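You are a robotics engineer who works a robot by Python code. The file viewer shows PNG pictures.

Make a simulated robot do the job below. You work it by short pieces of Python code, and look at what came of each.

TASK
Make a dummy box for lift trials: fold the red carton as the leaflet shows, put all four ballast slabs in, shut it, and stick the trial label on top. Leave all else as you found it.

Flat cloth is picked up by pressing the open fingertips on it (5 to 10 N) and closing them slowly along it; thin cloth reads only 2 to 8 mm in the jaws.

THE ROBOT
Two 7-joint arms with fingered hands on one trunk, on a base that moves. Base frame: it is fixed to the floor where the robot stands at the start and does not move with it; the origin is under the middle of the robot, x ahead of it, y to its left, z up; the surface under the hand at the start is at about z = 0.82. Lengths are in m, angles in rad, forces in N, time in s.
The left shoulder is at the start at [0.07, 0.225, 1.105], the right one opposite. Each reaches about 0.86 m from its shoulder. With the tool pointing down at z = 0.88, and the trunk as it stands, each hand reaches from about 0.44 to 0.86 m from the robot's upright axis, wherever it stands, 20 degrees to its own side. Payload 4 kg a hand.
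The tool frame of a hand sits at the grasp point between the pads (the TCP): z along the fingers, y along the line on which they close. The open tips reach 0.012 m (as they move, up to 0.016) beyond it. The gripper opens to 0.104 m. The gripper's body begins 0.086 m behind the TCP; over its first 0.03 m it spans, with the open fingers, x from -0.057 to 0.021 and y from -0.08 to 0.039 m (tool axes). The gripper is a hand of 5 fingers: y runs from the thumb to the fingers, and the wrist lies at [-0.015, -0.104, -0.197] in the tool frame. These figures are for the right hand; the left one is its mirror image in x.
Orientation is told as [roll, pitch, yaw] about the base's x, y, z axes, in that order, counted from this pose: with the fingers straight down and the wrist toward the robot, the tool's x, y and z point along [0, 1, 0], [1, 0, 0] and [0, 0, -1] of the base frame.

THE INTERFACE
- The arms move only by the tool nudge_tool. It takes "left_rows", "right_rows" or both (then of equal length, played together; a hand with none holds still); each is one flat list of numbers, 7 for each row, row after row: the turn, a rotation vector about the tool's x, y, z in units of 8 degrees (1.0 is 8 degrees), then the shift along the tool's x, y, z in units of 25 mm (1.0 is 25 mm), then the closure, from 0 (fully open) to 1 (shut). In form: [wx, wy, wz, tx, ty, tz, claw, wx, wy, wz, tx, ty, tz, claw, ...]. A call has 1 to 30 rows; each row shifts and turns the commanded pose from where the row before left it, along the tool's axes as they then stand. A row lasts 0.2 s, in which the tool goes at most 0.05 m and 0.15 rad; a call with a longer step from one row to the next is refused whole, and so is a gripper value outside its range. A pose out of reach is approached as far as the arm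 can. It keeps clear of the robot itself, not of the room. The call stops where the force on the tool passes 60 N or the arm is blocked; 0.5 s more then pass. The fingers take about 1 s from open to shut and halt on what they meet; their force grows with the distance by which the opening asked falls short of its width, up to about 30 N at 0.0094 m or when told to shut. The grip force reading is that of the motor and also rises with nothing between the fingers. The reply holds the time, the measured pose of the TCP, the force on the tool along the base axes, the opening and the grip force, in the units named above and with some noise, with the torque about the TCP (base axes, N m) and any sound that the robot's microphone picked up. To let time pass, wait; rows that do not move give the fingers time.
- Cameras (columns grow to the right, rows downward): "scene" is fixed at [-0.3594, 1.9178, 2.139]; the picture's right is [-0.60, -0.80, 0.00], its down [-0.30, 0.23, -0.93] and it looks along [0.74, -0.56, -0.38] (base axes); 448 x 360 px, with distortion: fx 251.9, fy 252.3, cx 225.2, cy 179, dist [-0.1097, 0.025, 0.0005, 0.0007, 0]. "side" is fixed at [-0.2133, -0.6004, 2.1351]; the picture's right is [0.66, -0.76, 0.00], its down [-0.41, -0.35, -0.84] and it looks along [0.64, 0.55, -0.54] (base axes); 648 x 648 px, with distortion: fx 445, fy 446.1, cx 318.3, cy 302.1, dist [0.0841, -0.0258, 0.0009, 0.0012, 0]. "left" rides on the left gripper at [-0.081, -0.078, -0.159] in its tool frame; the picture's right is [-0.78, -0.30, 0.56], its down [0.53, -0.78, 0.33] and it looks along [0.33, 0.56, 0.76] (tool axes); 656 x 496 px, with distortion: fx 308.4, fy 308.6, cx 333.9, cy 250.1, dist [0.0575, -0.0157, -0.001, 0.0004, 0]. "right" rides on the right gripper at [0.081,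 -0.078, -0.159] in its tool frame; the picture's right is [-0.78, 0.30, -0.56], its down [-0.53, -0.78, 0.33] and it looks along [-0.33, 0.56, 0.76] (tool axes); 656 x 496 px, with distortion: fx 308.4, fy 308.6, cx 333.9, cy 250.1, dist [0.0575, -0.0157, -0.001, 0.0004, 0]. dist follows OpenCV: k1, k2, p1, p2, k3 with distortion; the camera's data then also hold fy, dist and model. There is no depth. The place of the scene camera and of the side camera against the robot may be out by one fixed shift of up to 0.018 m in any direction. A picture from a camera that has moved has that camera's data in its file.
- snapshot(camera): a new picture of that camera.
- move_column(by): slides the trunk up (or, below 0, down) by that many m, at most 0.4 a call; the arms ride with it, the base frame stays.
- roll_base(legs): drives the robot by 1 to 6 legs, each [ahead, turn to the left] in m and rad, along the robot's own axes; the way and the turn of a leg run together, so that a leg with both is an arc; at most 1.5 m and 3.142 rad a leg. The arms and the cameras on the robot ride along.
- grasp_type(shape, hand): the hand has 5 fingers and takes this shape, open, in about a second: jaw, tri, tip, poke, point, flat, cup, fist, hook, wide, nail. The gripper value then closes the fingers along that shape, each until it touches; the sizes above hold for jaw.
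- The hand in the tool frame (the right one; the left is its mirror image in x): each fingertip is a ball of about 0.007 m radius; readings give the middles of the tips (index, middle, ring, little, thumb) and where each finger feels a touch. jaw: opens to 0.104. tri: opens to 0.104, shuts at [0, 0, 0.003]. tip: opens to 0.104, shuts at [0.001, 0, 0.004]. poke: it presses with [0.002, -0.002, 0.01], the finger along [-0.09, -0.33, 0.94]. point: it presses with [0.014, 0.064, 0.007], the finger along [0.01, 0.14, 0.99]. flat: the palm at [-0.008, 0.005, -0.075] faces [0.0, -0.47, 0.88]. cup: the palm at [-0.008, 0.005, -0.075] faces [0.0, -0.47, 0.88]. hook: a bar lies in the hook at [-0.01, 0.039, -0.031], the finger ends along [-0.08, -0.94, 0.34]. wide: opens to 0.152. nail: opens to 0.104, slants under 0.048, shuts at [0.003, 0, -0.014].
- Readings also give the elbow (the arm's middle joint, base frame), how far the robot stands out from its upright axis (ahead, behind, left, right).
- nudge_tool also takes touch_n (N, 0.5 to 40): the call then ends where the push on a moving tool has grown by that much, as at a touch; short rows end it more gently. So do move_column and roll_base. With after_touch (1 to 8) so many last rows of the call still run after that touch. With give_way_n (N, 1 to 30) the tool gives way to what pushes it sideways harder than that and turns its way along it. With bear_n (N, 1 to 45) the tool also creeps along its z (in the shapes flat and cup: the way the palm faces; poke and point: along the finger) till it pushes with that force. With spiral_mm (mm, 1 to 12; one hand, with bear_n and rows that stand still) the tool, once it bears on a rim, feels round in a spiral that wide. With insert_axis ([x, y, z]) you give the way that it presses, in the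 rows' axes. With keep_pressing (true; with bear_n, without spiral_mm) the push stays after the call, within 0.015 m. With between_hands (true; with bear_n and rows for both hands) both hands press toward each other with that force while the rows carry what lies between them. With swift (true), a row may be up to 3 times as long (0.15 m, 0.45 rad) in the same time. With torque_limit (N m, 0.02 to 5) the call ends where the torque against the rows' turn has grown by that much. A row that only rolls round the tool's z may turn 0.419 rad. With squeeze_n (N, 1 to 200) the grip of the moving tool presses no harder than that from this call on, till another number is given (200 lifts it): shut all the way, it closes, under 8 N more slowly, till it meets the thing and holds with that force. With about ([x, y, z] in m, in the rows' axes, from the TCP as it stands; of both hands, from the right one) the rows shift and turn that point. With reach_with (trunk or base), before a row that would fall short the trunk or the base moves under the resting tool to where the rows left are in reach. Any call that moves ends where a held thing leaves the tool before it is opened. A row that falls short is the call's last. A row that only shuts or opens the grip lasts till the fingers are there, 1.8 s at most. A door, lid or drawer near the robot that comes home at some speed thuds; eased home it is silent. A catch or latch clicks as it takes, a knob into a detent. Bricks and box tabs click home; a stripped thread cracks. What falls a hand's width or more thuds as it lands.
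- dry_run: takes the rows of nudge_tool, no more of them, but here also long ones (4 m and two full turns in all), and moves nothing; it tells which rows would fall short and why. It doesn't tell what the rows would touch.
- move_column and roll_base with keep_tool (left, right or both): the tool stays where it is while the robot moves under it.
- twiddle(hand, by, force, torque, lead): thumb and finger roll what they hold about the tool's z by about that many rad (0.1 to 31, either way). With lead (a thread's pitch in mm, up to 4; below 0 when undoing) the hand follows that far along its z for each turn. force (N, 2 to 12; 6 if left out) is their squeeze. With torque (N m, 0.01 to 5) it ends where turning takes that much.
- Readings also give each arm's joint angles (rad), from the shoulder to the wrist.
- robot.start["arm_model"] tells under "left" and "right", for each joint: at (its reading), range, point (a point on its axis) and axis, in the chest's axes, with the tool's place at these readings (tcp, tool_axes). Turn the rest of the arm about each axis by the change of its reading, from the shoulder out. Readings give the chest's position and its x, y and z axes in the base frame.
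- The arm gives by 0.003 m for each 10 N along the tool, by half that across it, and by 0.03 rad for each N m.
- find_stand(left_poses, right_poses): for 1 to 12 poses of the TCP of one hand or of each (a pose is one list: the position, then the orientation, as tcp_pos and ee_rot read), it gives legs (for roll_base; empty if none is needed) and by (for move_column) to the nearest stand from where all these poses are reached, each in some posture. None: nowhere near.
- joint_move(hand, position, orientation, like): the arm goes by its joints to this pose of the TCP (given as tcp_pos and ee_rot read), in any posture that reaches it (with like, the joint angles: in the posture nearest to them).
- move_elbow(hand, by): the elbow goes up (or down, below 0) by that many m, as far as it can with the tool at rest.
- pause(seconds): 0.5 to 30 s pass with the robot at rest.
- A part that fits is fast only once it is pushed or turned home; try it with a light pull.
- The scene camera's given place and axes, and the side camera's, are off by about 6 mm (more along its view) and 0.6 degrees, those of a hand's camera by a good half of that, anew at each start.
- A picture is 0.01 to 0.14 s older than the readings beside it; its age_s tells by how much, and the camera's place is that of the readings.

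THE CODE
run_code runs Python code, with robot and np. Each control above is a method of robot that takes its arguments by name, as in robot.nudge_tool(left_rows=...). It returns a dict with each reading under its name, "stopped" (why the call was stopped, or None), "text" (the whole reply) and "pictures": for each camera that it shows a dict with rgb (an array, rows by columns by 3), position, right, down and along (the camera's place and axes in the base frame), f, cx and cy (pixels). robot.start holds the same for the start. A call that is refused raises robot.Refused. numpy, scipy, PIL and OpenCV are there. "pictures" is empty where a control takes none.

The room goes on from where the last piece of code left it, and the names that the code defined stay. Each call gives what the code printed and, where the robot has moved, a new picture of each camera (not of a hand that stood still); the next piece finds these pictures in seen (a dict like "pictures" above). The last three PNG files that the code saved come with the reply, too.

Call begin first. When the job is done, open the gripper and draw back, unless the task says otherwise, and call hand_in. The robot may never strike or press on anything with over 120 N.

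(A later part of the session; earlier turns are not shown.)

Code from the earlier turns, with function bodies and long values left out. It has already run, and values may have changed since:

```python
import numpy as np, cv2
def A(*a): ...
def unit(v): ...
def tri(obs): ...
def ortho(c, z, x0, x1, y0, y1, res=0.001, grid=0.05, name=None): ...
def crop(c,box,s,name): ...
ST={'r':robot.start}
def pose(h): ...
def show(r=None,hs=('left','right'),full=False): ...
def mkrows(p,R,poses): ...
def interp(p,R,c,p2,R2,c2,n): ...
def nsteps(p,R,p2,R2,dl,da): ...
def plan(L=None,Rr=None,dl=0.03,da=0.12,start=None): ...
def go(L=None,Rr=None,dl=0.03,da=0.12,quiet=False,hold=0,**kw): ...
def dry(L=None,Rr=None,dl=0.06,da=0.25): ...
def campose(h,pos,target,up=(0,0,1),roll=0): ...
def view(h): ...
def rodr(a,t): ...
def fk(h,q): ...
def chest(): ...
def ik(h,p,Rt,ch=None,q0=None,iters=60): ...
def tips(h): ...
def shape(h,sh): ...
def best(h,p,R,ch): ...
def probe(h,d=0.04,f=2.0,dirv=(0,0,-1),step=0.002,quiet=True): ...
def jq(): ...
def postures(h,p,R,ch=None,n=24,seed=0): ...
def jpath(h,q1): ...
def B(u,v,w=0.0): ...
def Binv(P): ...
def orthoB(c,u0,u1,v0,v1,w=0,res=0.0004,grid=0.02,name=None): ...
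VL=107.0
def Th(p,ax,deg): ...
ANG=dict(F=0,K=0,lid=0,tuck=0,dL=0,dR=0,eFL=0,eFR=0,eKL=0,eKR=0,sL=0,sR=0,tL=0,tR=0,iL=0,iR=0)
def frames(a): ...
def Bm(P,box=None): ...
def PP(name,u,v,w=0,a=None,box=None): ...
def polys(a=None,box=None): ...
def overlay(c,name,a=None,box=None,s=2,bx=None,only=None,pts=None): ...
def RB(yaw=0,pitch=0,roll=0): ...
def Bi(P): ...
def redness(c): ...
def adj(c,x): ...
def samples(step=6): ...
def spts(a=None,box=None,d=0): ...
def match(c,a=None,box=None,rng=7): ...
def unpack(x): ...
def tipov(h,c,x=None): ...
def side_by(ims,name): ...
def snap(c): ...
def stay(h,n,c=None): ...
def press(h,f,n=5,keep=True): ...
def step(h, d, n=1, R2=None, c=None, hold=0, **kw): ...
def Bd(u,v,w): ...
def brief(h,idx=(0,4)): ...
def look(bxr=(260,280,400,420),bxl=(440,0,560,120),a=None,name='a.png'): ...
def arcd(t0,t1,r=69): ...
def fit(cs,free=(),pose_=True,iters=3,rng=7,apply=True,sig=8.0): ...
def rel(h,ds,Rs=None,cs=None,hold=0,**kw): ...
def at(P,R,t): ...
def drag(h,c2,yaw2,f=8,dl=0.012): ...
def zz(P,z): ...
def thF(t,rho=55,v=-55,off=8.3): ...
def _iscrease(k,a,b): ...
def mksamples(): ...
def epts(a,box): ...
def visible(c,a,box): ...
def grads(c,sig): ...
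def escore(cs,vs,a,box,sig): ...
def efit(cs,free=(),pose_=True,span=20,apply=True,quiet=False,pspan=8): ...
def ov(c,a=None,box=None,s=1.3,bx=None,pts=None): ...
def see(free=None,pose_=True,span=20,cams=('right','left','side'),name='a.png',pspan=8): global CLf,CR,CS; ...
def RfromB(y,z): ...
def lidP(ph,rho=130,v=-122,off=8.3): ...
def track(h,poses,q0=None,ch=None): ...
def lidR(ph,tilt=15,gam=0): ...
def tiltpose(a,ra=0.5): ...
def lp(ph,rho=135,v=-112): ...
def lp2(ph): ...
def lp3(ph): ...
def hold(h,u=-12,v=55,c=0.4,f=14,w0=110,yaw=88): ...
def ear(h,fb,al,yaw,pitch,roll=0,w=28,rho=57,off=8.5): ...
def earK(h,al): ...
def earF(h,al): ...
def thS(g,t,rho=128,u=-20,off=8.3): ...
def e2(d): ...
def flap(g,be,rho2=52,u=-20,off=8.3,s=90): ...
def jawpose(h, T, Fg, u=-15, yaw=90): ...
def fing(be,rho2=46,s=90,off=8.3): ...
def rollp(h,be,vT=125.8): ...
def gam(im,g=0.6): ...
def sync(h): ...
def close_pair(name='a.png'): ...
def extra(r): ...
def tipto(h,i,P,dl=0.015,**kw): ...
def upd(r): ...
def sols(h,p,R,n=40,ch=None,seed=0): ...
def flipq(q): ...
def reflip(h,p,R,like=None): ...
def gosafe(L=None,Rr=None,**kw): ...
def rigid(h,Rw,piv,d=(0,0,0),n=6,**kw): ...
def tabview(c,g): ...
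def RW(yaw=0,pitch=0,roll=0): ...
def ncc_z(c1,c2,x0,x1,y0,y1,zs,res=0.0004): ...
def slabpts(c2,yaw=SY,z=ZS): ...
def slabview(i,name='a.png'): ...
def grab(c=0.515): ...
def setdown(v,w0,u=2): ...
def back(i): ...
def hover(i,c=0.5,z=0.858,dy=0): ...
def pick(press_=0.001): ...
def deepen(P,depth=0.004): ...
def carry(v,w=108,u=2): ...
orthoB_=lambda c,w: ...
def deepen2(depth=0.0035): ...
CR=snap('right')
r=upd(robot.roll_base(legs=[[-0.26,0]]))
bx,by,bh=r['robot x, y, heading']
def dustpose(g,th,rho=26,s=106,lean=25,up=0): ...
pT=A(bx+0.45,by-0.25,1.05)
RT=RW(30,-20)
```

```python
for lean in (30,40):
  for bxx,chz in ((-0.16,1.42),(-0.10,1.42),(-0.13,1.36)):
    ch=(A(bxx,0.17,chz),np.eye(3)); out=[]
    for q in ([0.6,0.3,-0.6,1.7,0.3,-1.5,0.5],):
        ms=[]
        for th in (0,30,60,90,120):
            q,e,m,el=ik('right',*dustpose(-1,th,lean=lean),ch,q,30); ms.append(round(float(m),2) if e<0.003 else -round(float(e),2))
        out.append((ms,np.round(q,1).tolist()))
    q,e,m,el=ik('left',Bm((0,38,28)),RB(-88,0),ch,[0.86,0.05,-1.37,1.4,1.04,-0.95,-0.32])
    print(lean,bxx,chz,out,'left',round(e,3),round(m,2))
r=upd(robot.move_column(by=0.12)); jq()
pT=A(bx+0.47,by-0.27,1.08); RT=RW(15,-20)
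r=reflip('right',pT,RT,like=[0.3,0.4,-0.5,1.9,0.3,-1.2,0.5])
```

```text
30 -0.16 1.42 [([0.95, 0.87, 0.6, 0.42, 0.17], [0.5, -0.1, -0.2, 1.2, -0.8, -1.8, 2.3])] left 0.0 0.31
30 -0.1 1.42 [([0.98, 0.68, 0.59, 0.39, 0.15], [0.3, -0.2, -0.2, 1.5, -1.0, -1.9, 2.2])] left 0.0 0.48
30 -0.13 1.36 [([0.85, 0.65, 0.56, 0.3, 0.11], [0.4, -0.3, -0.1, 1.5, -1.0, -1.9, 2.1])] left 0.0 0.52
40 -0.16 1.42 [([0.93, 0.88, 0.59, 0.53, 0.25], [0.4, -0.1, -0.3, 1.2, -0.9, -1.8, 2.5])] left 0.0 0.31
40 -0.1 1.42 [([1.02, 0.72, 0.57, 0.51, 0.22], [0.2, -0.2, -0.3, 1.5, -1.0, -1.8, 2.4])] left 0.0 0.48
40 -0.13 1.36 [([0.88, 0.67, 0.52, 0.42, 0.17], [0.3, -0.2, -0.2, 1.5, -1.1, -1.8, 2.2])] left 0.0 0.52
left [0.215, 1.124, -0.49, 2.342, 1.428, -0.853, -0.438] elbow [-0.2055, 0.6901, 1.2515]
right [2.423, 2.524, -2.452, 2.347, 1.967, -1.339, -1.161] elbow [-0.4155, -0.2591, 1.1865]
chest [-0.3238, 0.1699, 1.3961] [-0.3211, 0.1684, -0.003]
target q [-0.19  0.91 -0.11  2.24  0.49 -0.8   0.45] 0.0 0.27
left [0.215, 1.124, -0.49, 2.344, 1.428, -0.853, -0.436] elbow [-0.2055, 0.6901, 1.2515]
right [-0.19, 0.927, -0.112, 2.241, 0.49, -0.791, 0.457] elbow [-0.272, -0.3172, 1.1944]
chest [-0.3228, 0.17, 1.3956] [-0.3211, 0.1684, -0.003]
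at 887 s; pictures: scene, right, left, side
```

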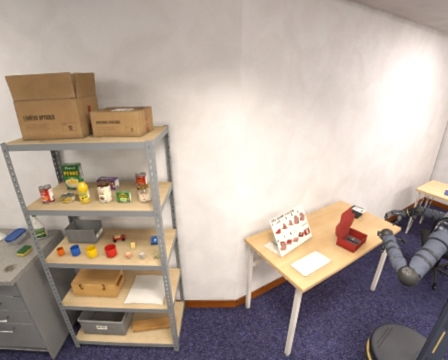

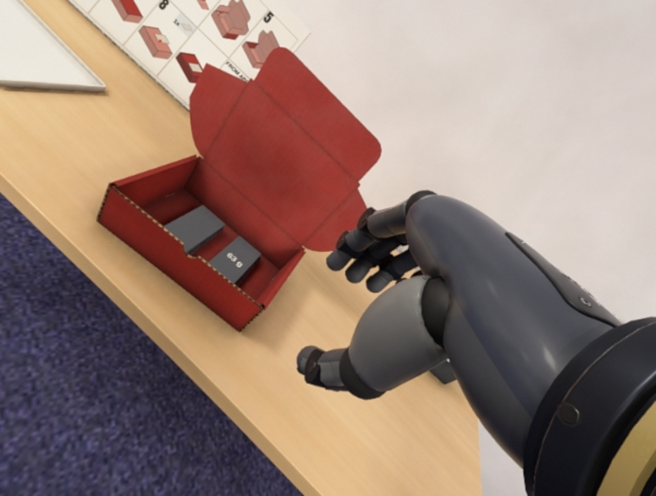

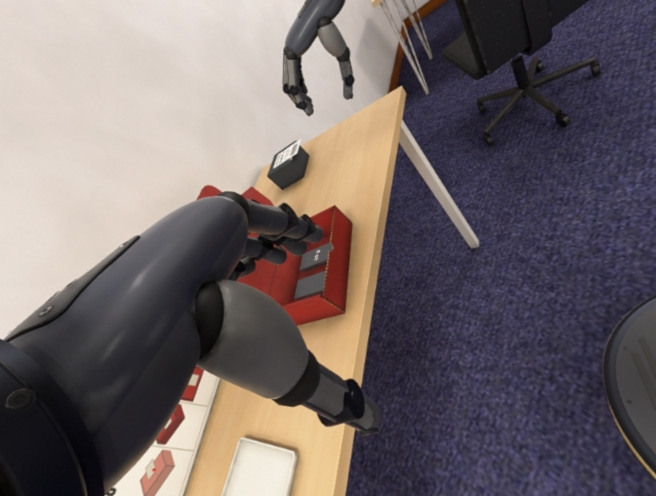

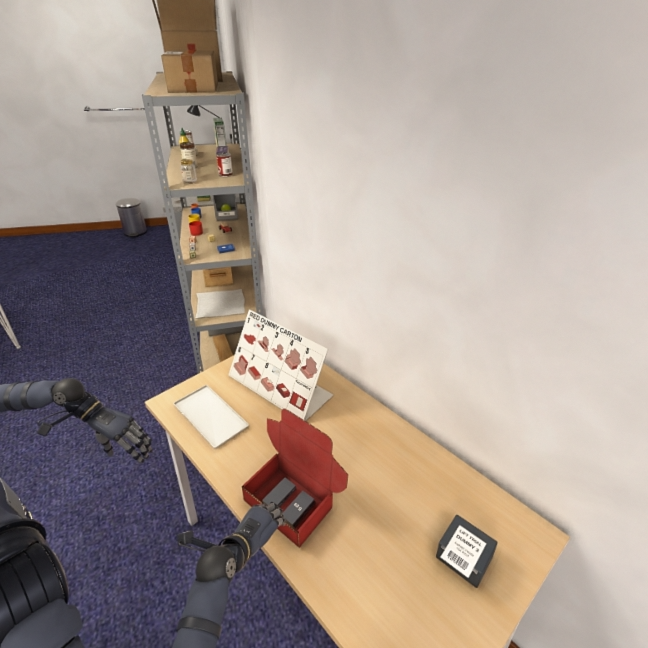

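```python
p,R=pose('right'); gosafe(Rr=[(p+A(-0.02,-0.12,0),R,0.55)])
r=upd(robot.roll_base(legs=[[0.19,0]])); print(r['stopped']); jq()
def anchor(h,u=-20,f=10,pitch=-12):
    g=1 if h=='left' else -1; k='L' if h=='left' else 'Rr'; R=RB(-g*90,pitch)
    gosafe(**{k:[(Bm((u,g*122,120)),R,0.62),(Bm((u,g*114.5,80)),R,0.62),(Bm((u,g*114,46)),R,0.62)]},dl=0.02)
    r=upd(robot.nudge_tool(**{h+'_rows':stay(h,4,0.85)},squeeze_n=18)); r=upd(robot.nudge_tool(**{h+'_rows':stay(h,3,1.0)},squeeze_n=18)); brief(h); print(r[h+'_width'],r[h+'_grip_force'])
    r=step(h,A(0,0,-f*0.00036),2,hold=3); brief(h)
gosafe(L=[(Bm((-40,190,150)),RB(-85,-12),0.62)]); 
see(['K','F','dL','dR','lid'],pose_=True,span=5,pspan=6,name='b.png')
anchor('left')
gosafe(Rr=[(*dustpose(-1,4,lean=35,up=0.075),0.6)]); brief('right'); jq()
see(['K','dL','dR','lid'],pose_=True,span=5,pspan=8)
```

```text
None
left [0.215, 1.124, -0.49, 2.344, 1.428, -0.853, -0.436] elbow [-0.0139, 0.6843, 1.2499]
right [-0.78, 1.22, 0.391, 2.084, 0.888, -0.361, 0.291] elbow [-0.1277, -0.3653, 1.3074]
chest [-0.1315, 0.1706, 1.3961] [-0.1358, 0.1684, -0.003]
efit d [-2.4 -1.1] 0.38 {'K': 86.3, 'F': 87.2, 'dL': -1.9, 'dR': 4.9, 'lid': 0.5} box [0.3536 0.0295] 2.41
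l tcp [-21.9 114.3  46.2] tips [-28.9 104.8  44.1] [-22.5 122.9  41.3] F [0.13, -0.66, 0.33] touch [[-0.0061, 0.0052, 0.0031], [0.0117, 0.005, 0.0033], [0.0268, 0.0045, -0.0005], [0.0435, 0.0084, -0.0133], [0.0005, -0.0046, 0.0031]]  []
0.0025 17.9
l tcp [-21.9 114.2  45.9] tips [-28.9 104.7  43.8] [-22.5 122.8  41. ] F [-1.02, 1.49, 5.16] touch [[-0.006, 0.0056, 0.003], [0.0109, 0.0049, 0.0028], [0.0281, 0.0053, -0.0008], [0.043, 0.0082, -0.0131], [0.0004, -0.0055, 0.0035]]  []
r tcp [  87.7 -177.6  236.5] tips [ 115.4 -172.6  234.6] [  59.7 -174.   235.2] F [0.1, -0.9, -0.4] touch None  []
left [0.494, 0.279, -0.918, 1.227, 1.36, -0.902, -1.199] elbow [0.0979, 0.4703, 1.1186]
right [0.456, 0.909, -0.442, 1.491, 1.395, -0.911, 0.318] elbow [0.0426, -0.3126, 1.2122]
chest [-0.1347, 0.1699, 1.3948] [-0.1359, 0.1684, -0.003]
efit d [-0.3  2.1] 0.48 {'K': 86.3, 'dL': 0.5, 'dR': 3.8, 'lid': 0.3} box [0.3532 0.0316] 2.89
at 904 s; pictures: scene, right, left, side, b.png, a.png
```

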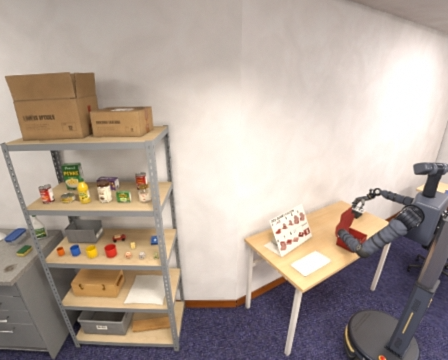

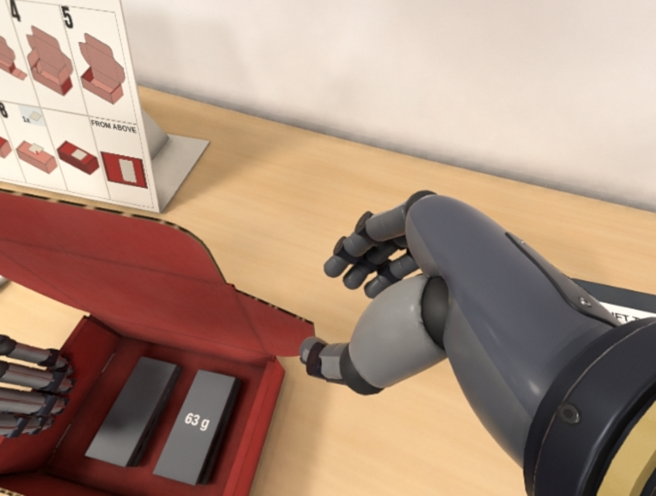

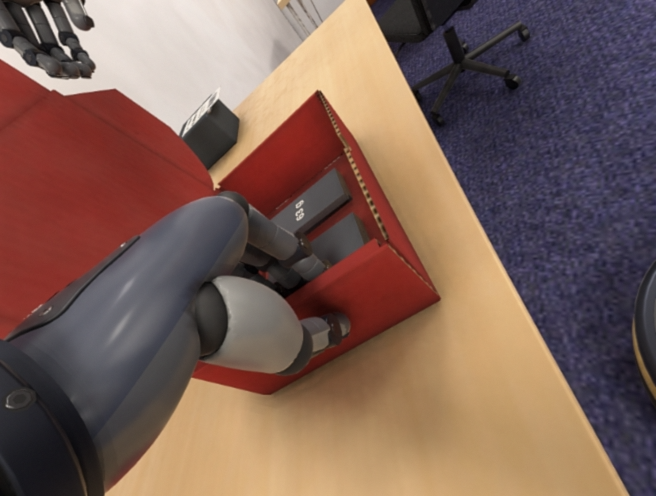

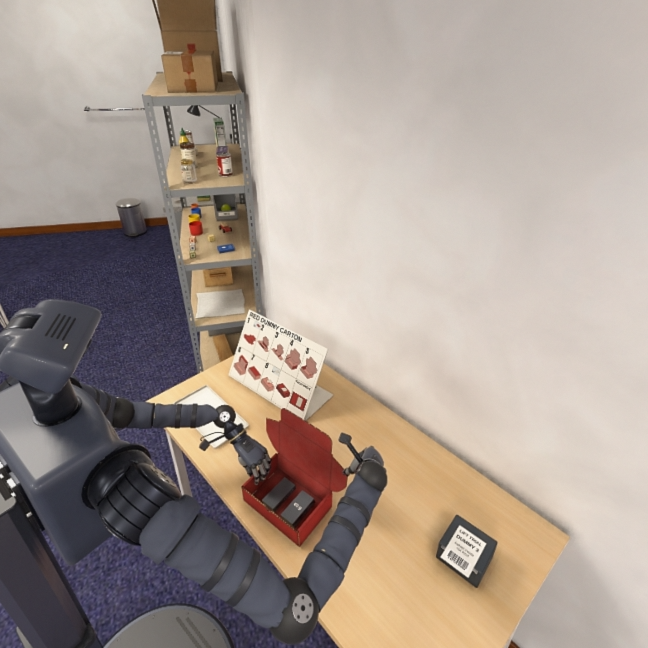

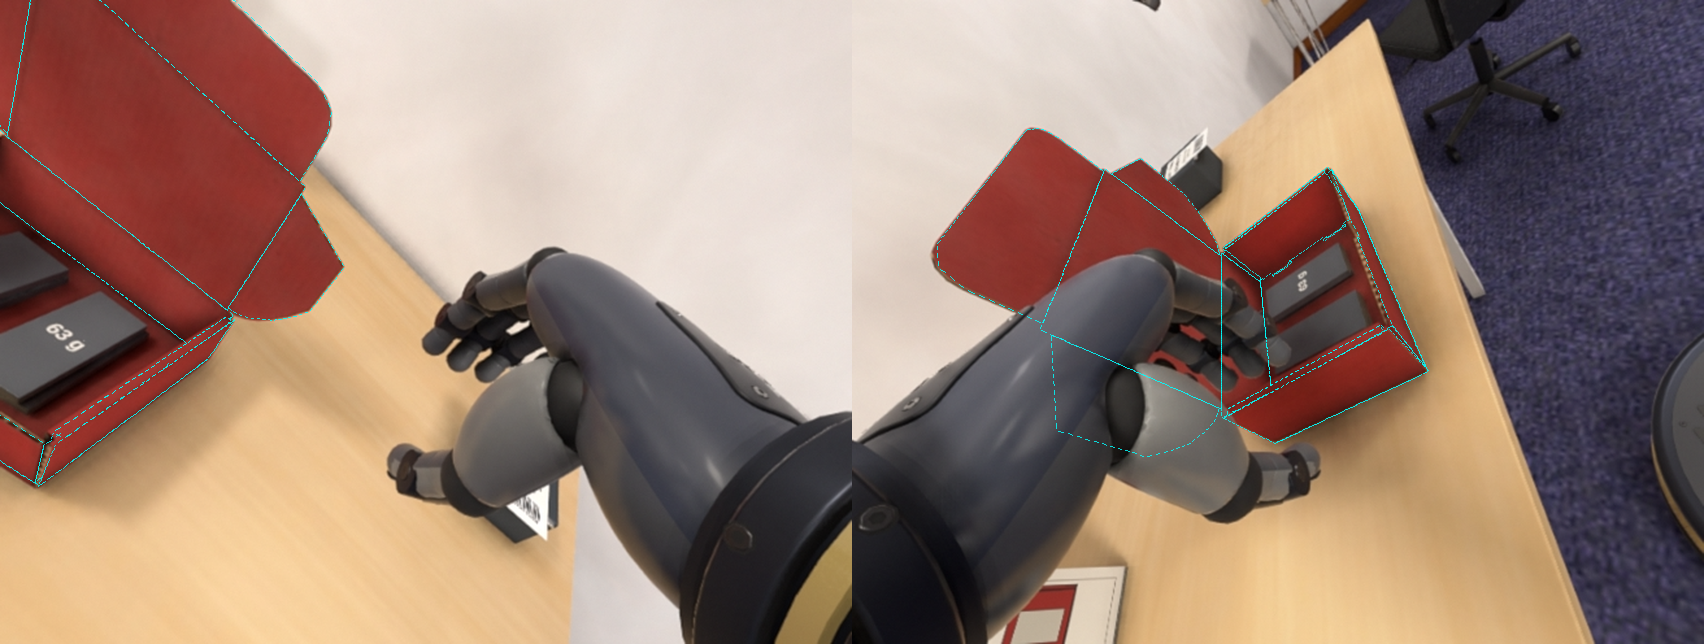

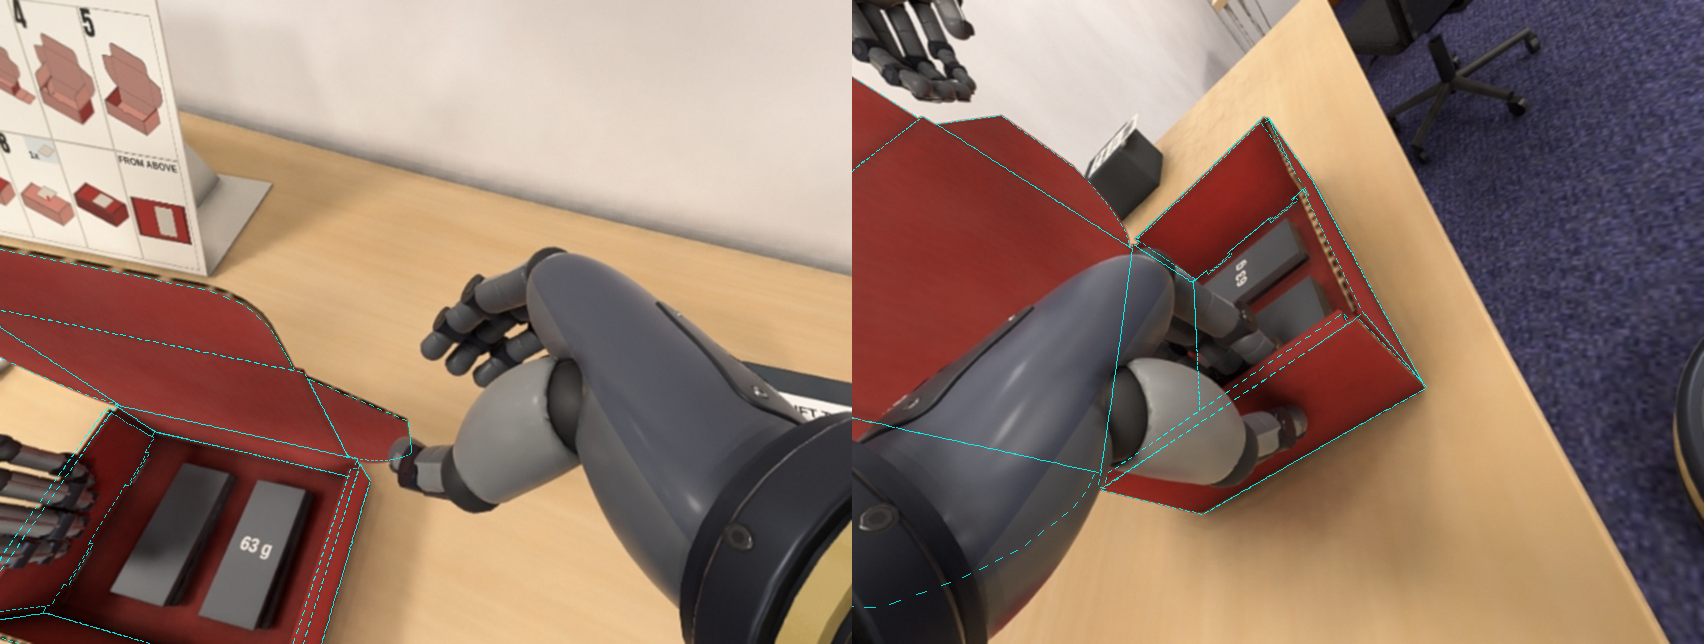

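```python
r=step('left',A(0,0,-0.002),1,hold=2); brief('left')
LEAN=35
dry(Rr=[(*dustpose(-1,t,lean=LEAN),0.6) for t in (4,30,60,90,120)])
gosafe(Rr=[(*dustpose(-1,4,lean=LEAN),0.65)],dl=0.015); brief('right')
r=upd(robot.nudge_tool(right_rows=stay('right',3,0.88),squeeze_n=20)); r=upd(robot.nudge_tool(right_rows=stay('right',3,1.0),squeeze_n=20)); brief('right'); print(r['right_width'],r['right_grip_force'])
gosafe(Rr=[(*dustpose(-1,t,lean=LEAN),1.0) for t in (15,30,45,60)],da=0.09); brief('right'); print(ST['r']['right_ft_torque']); brief('left')
ANG.update(dR=55)
see(['dR','lid'],pose_=True,span=25,pspan=4)
```

```text
l tcp [-19.3 112.4  45.9] tips [-26.4 103.   43.8] [-19.8 121.   41. ] F [-1.37, 2.49, 9.06] touch [[-0.0061, 0.0032, 0.0039], [0.011, 0.0039, 0.0028], [0.0276, 0.0046, -0.0006], [0.0429, 0.0071, -0.0127], [0.0, -0.0064, 0.0034]]  []
13 rows: every row is in reach
right fingertips at the last pose, as now bent (base frame): [[0.416, -0.086, 1.0], [0.403, -0.081, 0.991], [0.388, -0.075, 0.986], [0.37, -0.066, 0.988], [0.436, -0.034, 0.996]]
r tcp [  86.7 -136.4  176.7] tips [ 113.3 -131.1  175.4] [  61.  -133.8  176.1] F [0.5, 0.5, 0.6] touch None  []
r tcp [  87.5 -135.5  176.5] tips [  93.8 -128.6  177.7] [  81.5 -133.3  176.4] F [0.37, 0.17, 0.13] touch [[0.0057, 0.0013, 0.0032], [-0.0101, 0.0008, 0.003], [-0.0275, -0.0004, -0.0004], None, [-0.0004, -0.0008, 0.002]]  []
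0.0019 20.0
r tcp [  63.4 -119.8  178.4] tips [  72.2 -121.7  176.6] [  61.2 -113.1  176.5] F [0.2, -0.5, -0.9] touch [[0.0047, 0.0011, 0.0038], [-0.0102, 0.001, 0.0034], [-0.027, 0.0, 0.0], None, [-0.0005, -0.0023, 0.0012]]  []
[-0.05, -0.05, 0.11]
l tcp [-19.4 112.1  45.8] tips [-26.4 102.7  43.7] [-19.8 120.7  40.9] F [-1.9, 1.4, 8.4] touch [[-0.0065, 0.0046, 0.0019], [0.0111, 0.0039, 0.0044], [0.0279, 0.0059, -0.0006], [0.0423, 0.008, -0.0147], [0.0008, -0.006, 0.0045]]  []
efit d [-1.2  0.2] -0.37 {'dR': 65.8, 'lid': -0.7} box [0.352  0.0318] 2.53
at 913 s; pictures: scene, right, side, a.png
```

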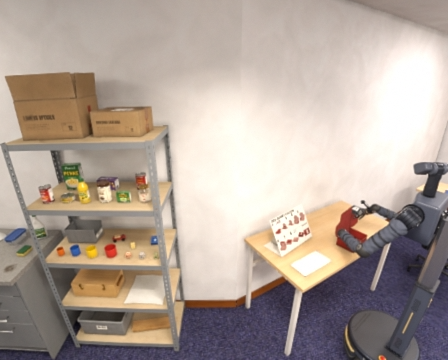

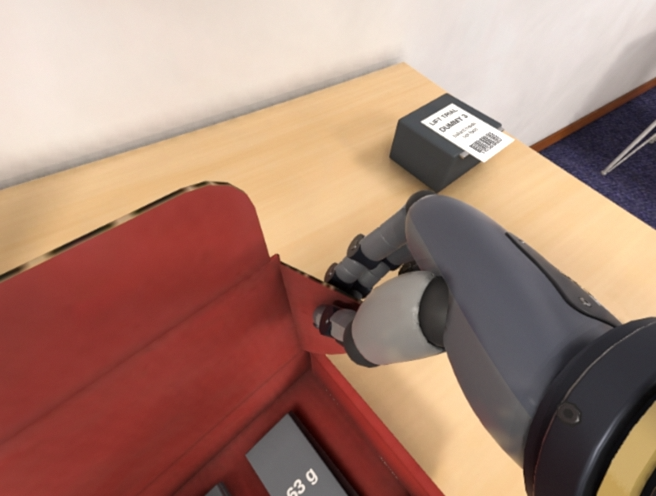

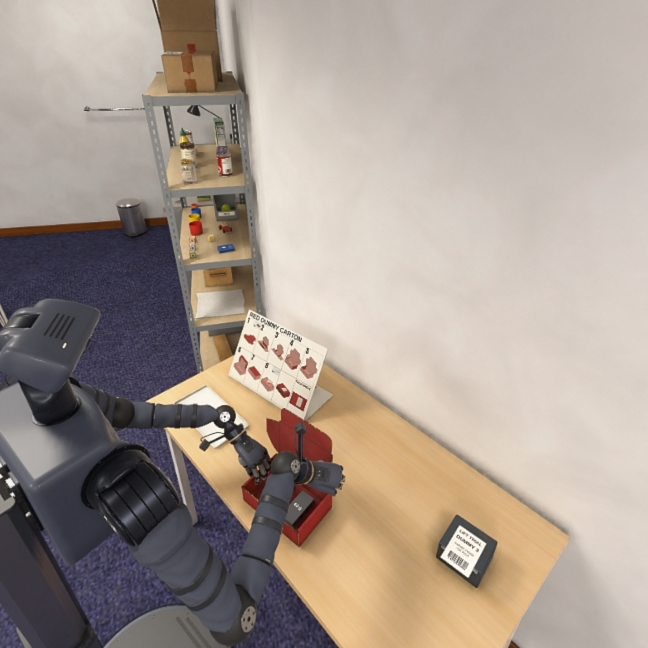

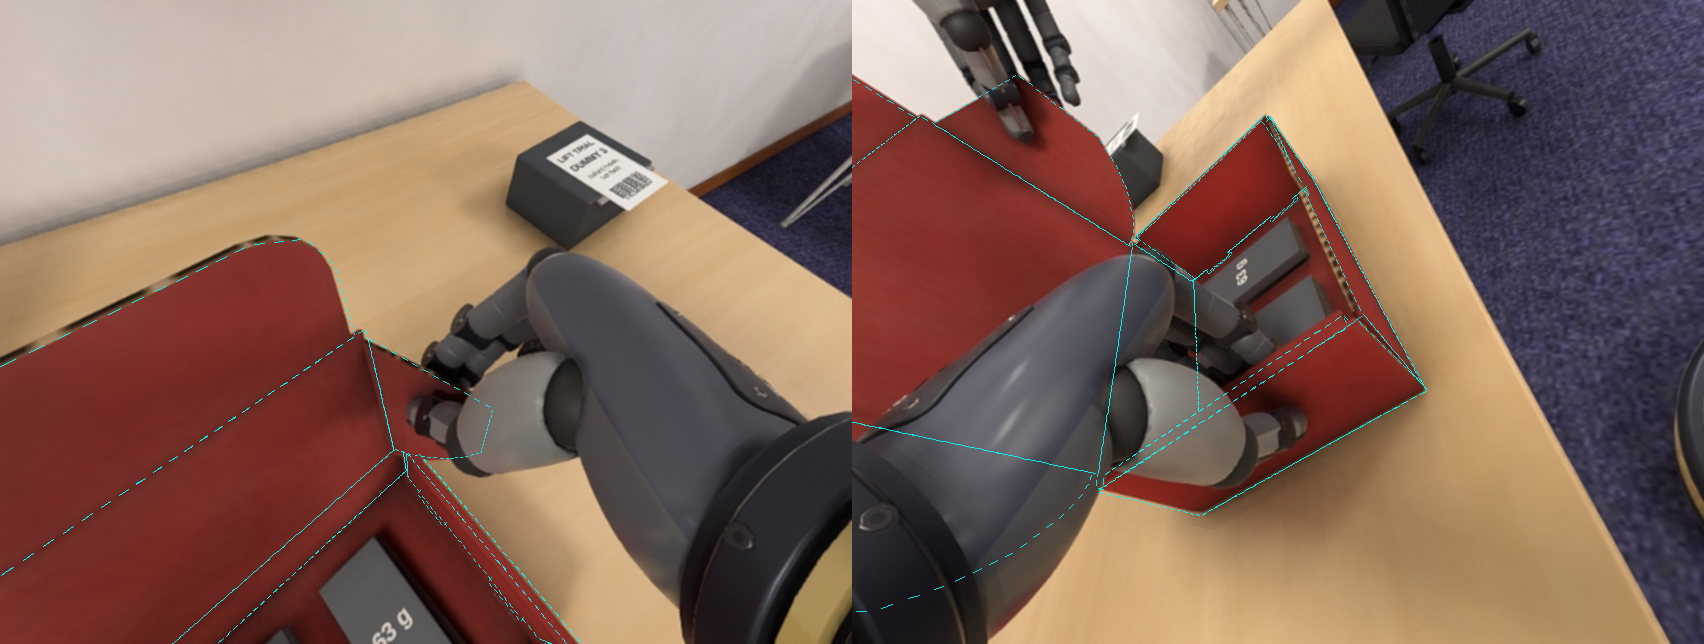

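```python
def tq(h,n=3):
    ts=[upd(robot.nudge_tool(**{h+'_rows':stay(h,1)}))[h+'_ft_torque'] for i in range(n)]; return np.round(np.mean(ts,0),3)
gosafe(Rr=[(*dustpose(-1,t,lean=LEAN),1.0) for t in (75,90,105)],da=0.09); brief('right'); print(tq('right')); brief('left')
ANG.update(dR=110)
see(['dR'],pose_=False,span=12,name='b.png')
for t in (90,78,68):
    gosafe(Rr=[(*dustpose(-1,t,lean=LEAN),1.0)],da=0.09); print(t,tq('right'))
r=upd(robot.nudge_tool(right_rows=stay('right',4,0.65),squeeze_n=200)); brief('right')
ANG.update(dR=72)
see(['dR','lid'],pose_=False,span=20)
```

```text
r tcp [ 62.5 -99.4 179. ] tips [  66.4 -106.1  179.2] [ 65.5 -93.2 176.7] F [0.1, 0.4, -1.6] touch [[0.0054, 0.0003, 0.0035], [-0.01, 0.0006, 0.0027], [-0.0267, 0.0008, -0.0004], None, [0.0, -0.0019, 0.002]]  []
[-0.067  0.     0.117]
l tcp [-18.9 111.6  45.8] tips [-25.8 102.1  43.7] [-19.4 120.2  40.8] F [-2.19, 1.07, 8.82] touch [[-0.0054, 0.0046, 0.0027], [0.0118, 0.0038, 0.004], [0.0276, 0.0052, -0.0008], [0.042, 0.009, -0.0128], [-0.0002, -0.0049, 0.0034]]  []
efit d [0. 0.] 0.0 {'dR': 106.0} box [0.352  0.0318] 2.53
90 [-0.043 -0.01   0.107]
78 [-0.007 -0.053  0.057]
68 [-0.043 -0.047  0.027]
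r tcp [  64.1 -117.3  178.4] tips [  80.4 -138.1  177.6] [ 55.7 -93.2 176.8] F [-0.14, 0.06, -0.2] touch None  []
efit d [0. 0.] 0.0 {'dR': 69.3, 'lid': -2.0} box [0.352  0.0318] 2.53
at 924 s; pictures: scene, right, side, b.png, a.png
```

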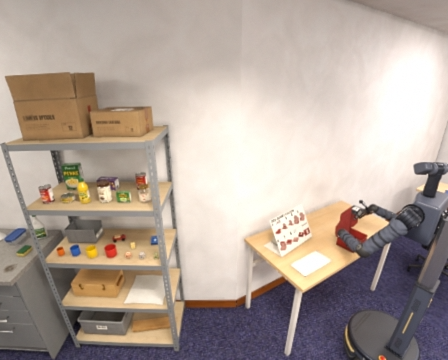

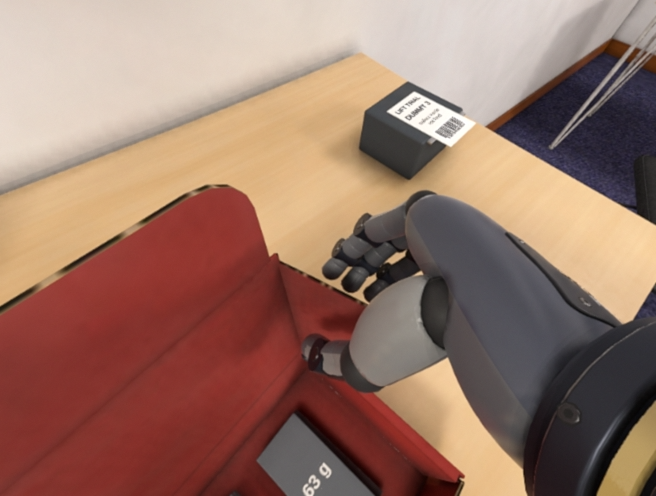

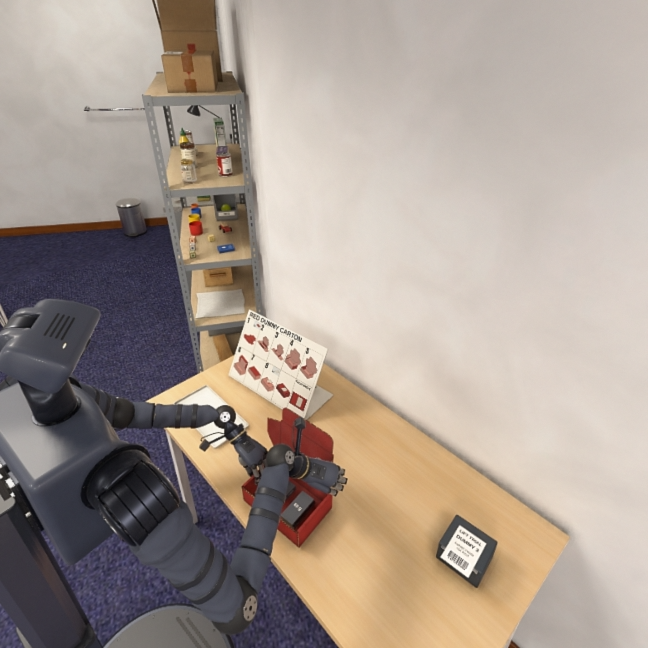

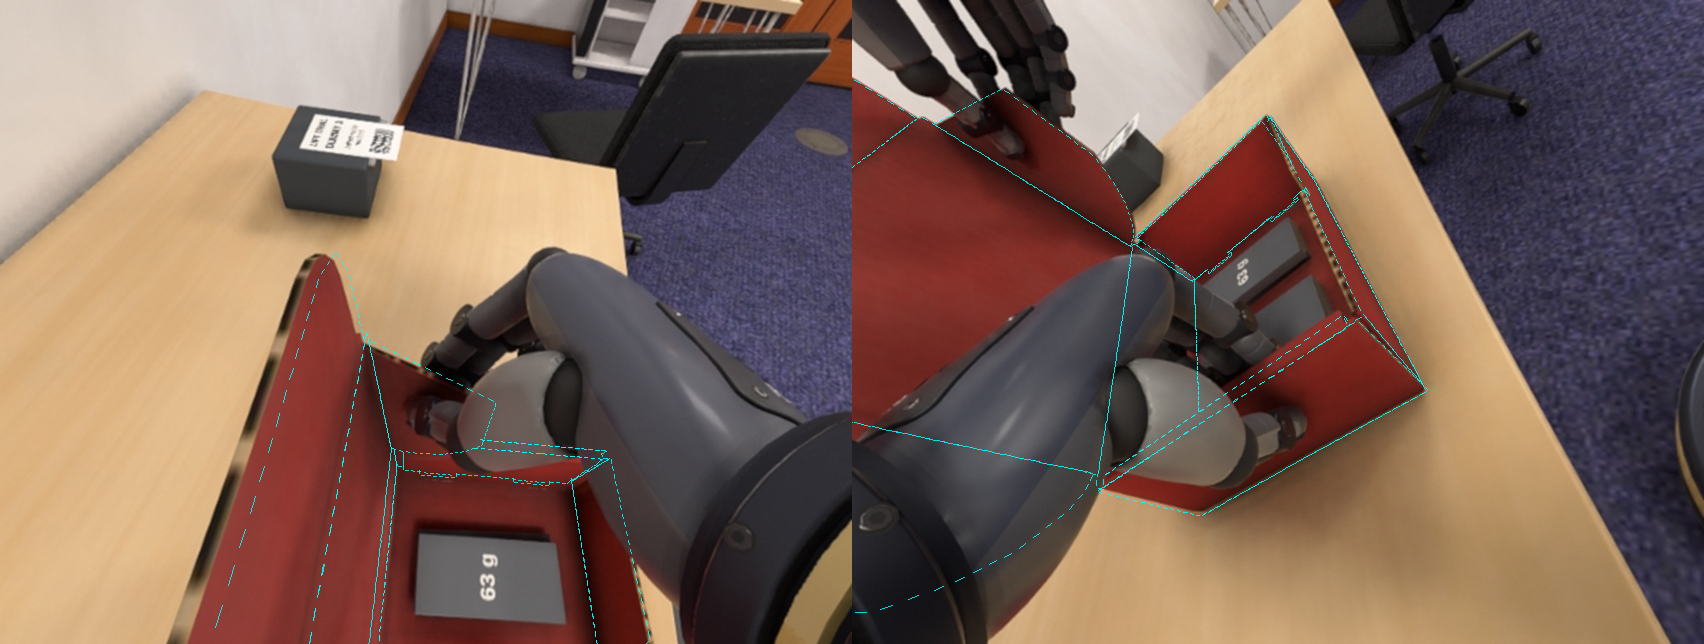

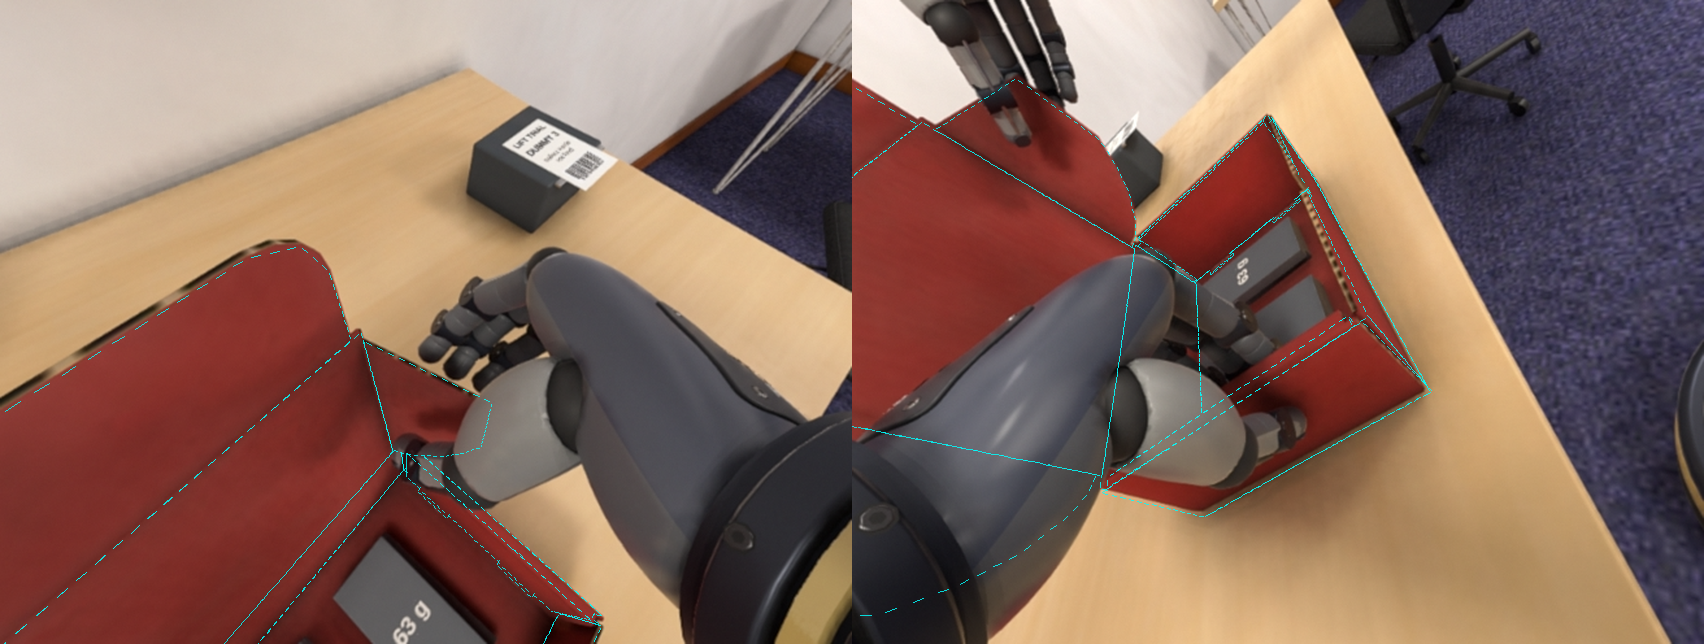

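```python
see(['lid','dR'],pose_=True,span=4,pspan=4)
gosafe(Rr=[(*dustpose(-1,68,lean=LEAN),0.75)],da=0.09)
r=upd(robot.nudge_tool(right_rows=stay('right',2,0.88),squeeze_n=20)); r=upd(robot.nudge_tool(right_rows=stay('right',3,1.0),squeeze_n=20)); brief('right')
gosafe(Rr=[(*dustpose(-1,t,lean=LEAN),1.0) for t in (85,100,115)],da=0.09); brief('right'); print(tq('right')); brief('left')
ANG.update(dR=117)
see(['dR'],pose_=False,span=8,name='b.png')
gosafe(Rr=[(*dustpose(-1,t,lean=LEAN),1.0) for t in (100,85,78)],da=0.09); print(tq('right'))
r=upd(robot.nudge_tool(right_rows=stay('right',4,0.65),squeeze_n=200)); brief('right')
gosafe(Rr=[(*dustpose(-1,78,lean=LEAN,up=0.075),0.65)],dl=0.02); brief('right')
ANG.update(dR=79)
see(['dR','lid'],pose_=True,span=12,pspan=4)
```

```text
efit d [ 0.8 -2.5] -0.49 {'lid': -2.1, 'dR': 74.6} box [0.3529 0.0293] 2.04
r tcp [  68.1 -116.5  181.3] tips [  73.5 -118.7  179.1] [  66.8 -108.4  179. ] F [-0.15, 0.41, 0.38] touch [[0.0028, 0.0003, 0.0039], [-0.0103, -0.001, 0.0034], [-0.028, -0.001, 0.001], None, [-0.0003, -0.0042, 0.003]]  []
r tcp [ 66.3 -95.1 181. ] tips [  69.4 -100.2  179.7] [ 70.9 -86.8 177.5] F [-1.7, 0.9, 4.3] touch [[0.0026, -0.0003, 0.0046], [-0.0128, 0.0009, 0.0026], [-0.0284, -0.0001, 0.0001], None, [-0.0006, -0.004, 0.0034]]  []
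[-0.043  0.043  0.13 ]
l tcp [-21.  113.5  44.9] tips [-27.9 103.9  42.8] [-21.6 122.1  39.9] F [0.55, -1.46, 6.21] touch [[-0.0056, 0.0039, 0.0025], [0.0103, 0.0046, 0.0036], [0.0264, 0.0043, -0.0011], [0.0432, 0.0081, -0.0137], [-0.0005, -0.0055, 0.0035]]  []
efit d [0. 0.] 0.0 {'dR': 114.0} box [0.3529 0.0293] 2.04
[-0.043  0.     0.117]
r tcp [  67.7 -113.4  181.7] tips [  79.5 -137.   180.6] [ 64.3 -87.4 180.1] F [0.01, 0.44, 0.06] touch None  []
r tcp [  28.5 -122.9  240.3] tips [  40.5 -146.4  239.1] [ 24.9 -97.  238.8] F [-1.1, 0.1, 0.3] touch None  []
efit d [ 0.2 -0.3] 0.07 {'dR': 82.0, 'lid': -2.1} box [0.353 0.029] 2.12
at 938 s; pictures: scene, right, side, b.png, a.png
```

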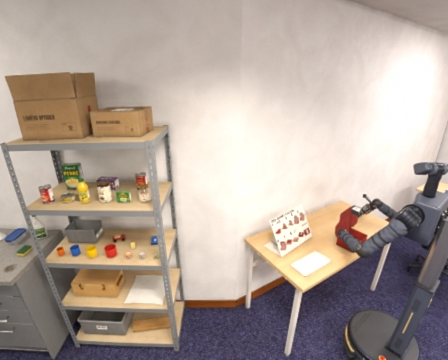

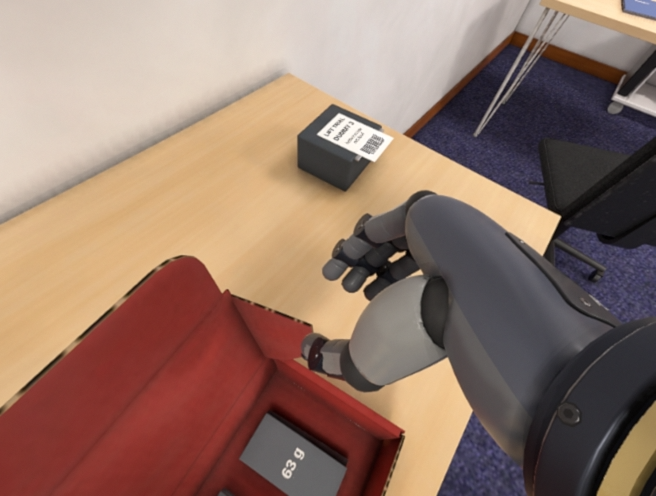

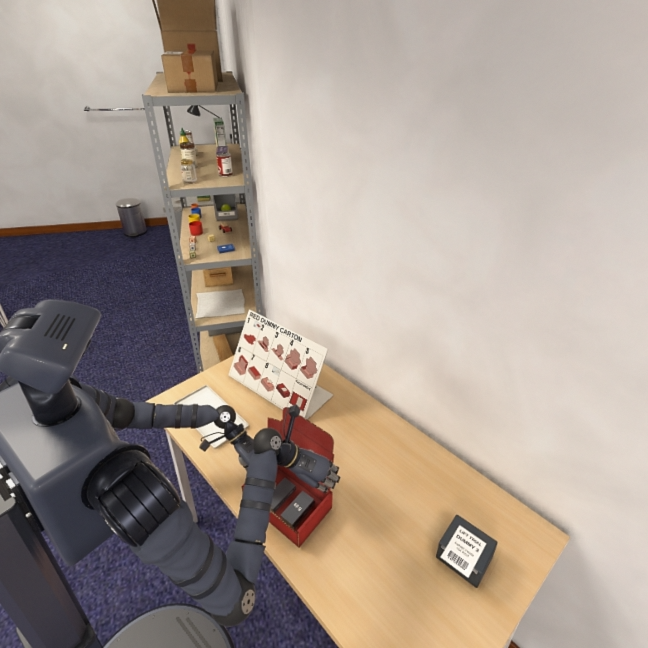

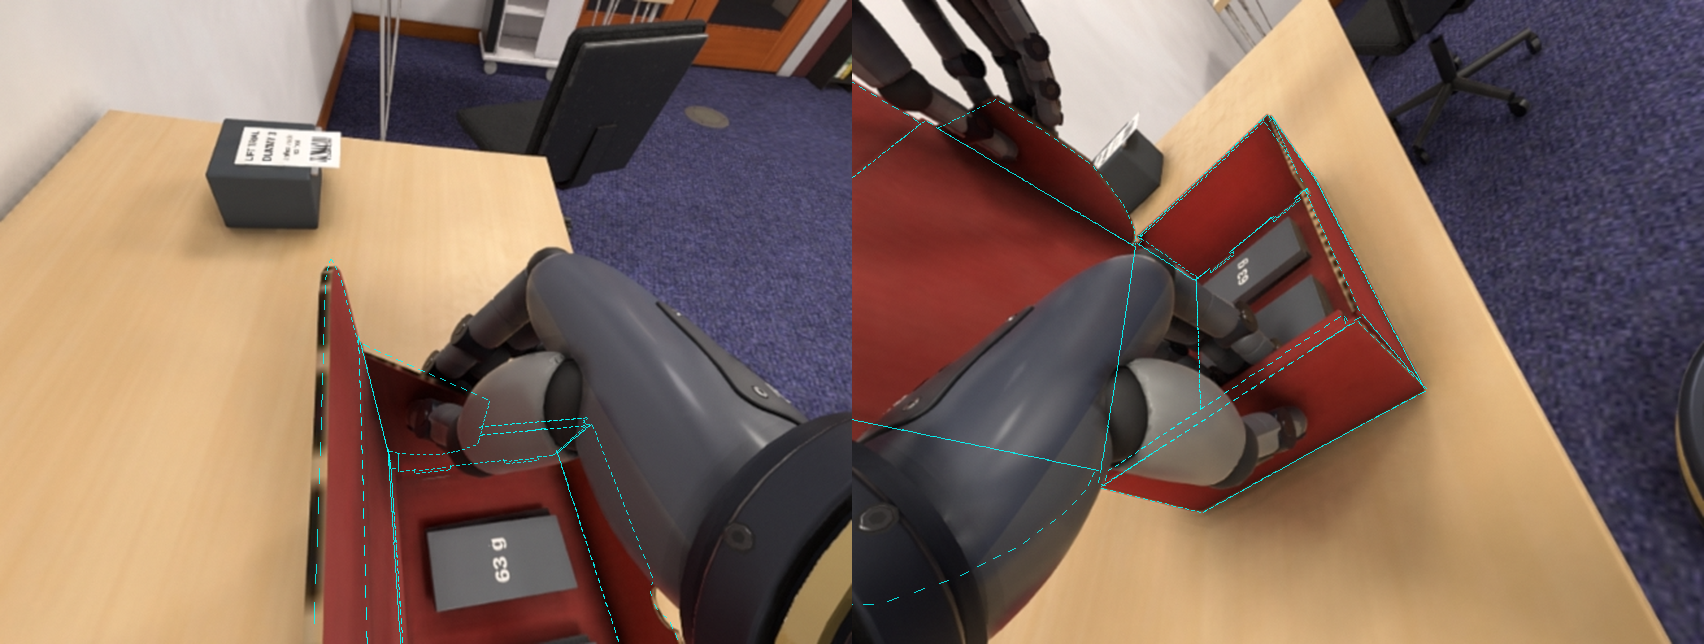

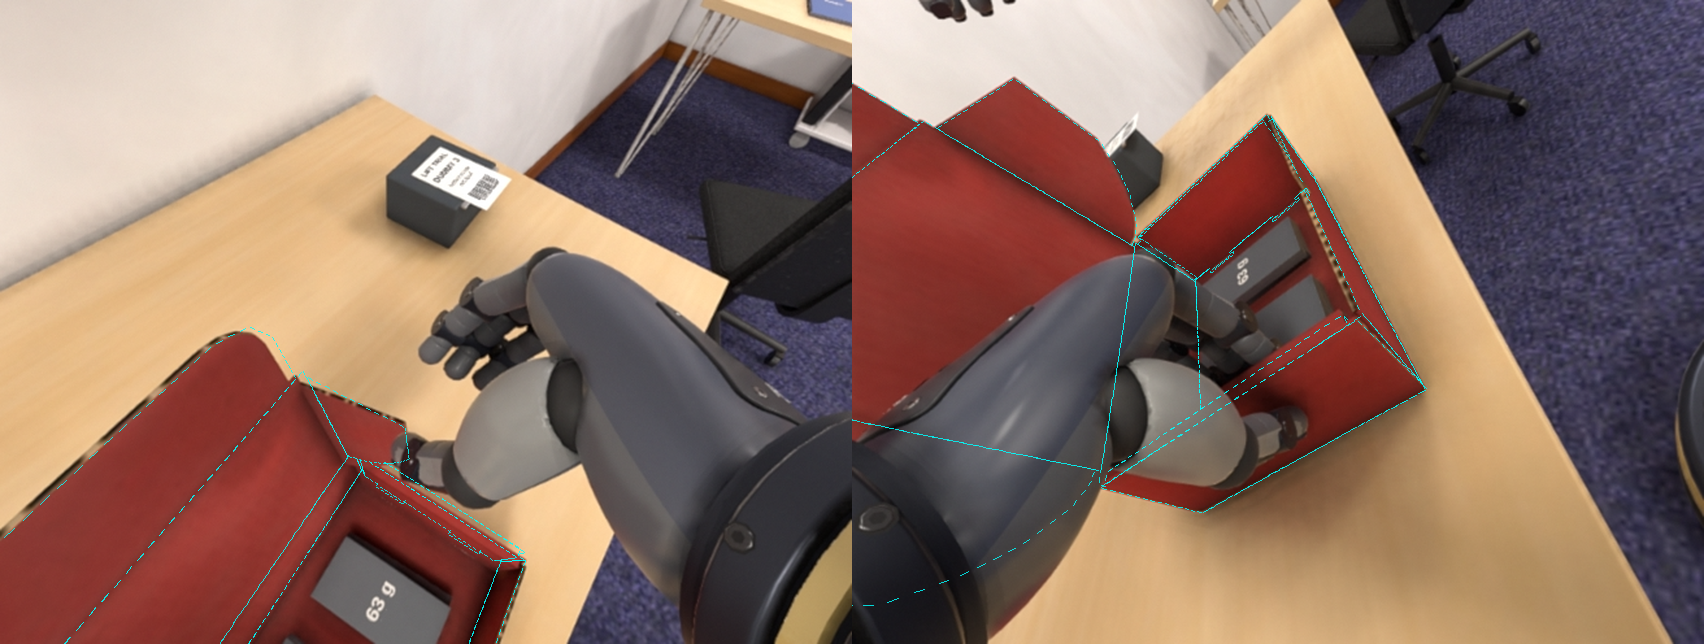

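```python
DISP1=CR
def unanchor(h):
    g=1 if h=='left' else -1; k='L' if h=='left' else 'Rr'
    r=step(h,A(0,0,0.003),1,hold=1); r=upd(robot.nudge_tool(**{h+'_rows':stay(h,4,0.62)},squeeze_n=200))
    p,R=pose(h); gosafe(**{k:[(p+Bd(0,g*4,45),R,0.62),(p+Bd(-10,g*40,95),R,0.62)]},dl=0.02)
unanchor('left')
bx,by,bh=ST['r']['robot x, y, heading']
gosafe(Rr=[(Bm((-30,-135,250)),RB(-40,-20),0.6),(A(bx+0.42,by-0.27,1.06),RW(15,-20),0.6)],L=[(Bm((-50,230,190)),RB(-60,-15),0.6),(A(bx+0.42,by+0.22,1.04),RW(-20,-20),0.6)]); jq()
r=upd(robot.roll_base(legs=[[-0.26,0],[0,-0.9],[0.355,0],[0,0.9],[0.04,0]])); print(r['stopped']); jq()
see(['K','F','dL','dR','lid'],pose_=True,span=5,pspan=8)
```

```text
left [-0.374, 0.712, -0.099, 2.314, 0.405, -0.761, 0.251] elbow [-0.1374, 0.6086, 1.1532]
right [-0.192, 1.398, -0.504, 2.344, -0.112, -0.623, 1.346] elbow [-0.0594, -0.3788, 1.3255]
chest [-0.1346, 0.1699, 1.3953] [-0.1359, 0.1684, -0.003]
None
left [-0.372, 0.702, -0.099, 2.318, 0.387, -0.773, 0.255] elbow [-0.1456, 0.3294, 1.154]
right [-0.199, 1.398, -0.499, 2.342, -0.12, -0.621, 1.351] elbow [-0.0642, -0.6521, 1.327]
chest [-0.1349, -0.1066, 1.3955] [-0.1402, -0.1058, 0.0]
efit d [-1.5 -0.2] 1.16 {'K': 85.5, 'F': 87.5, 'dL': -6.3, 'dR': 77.2, 'lid': -1.3} box [0.3515 0.0288] 3.28
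at 956 s; pictures: scene, right, left, side, a.png
```

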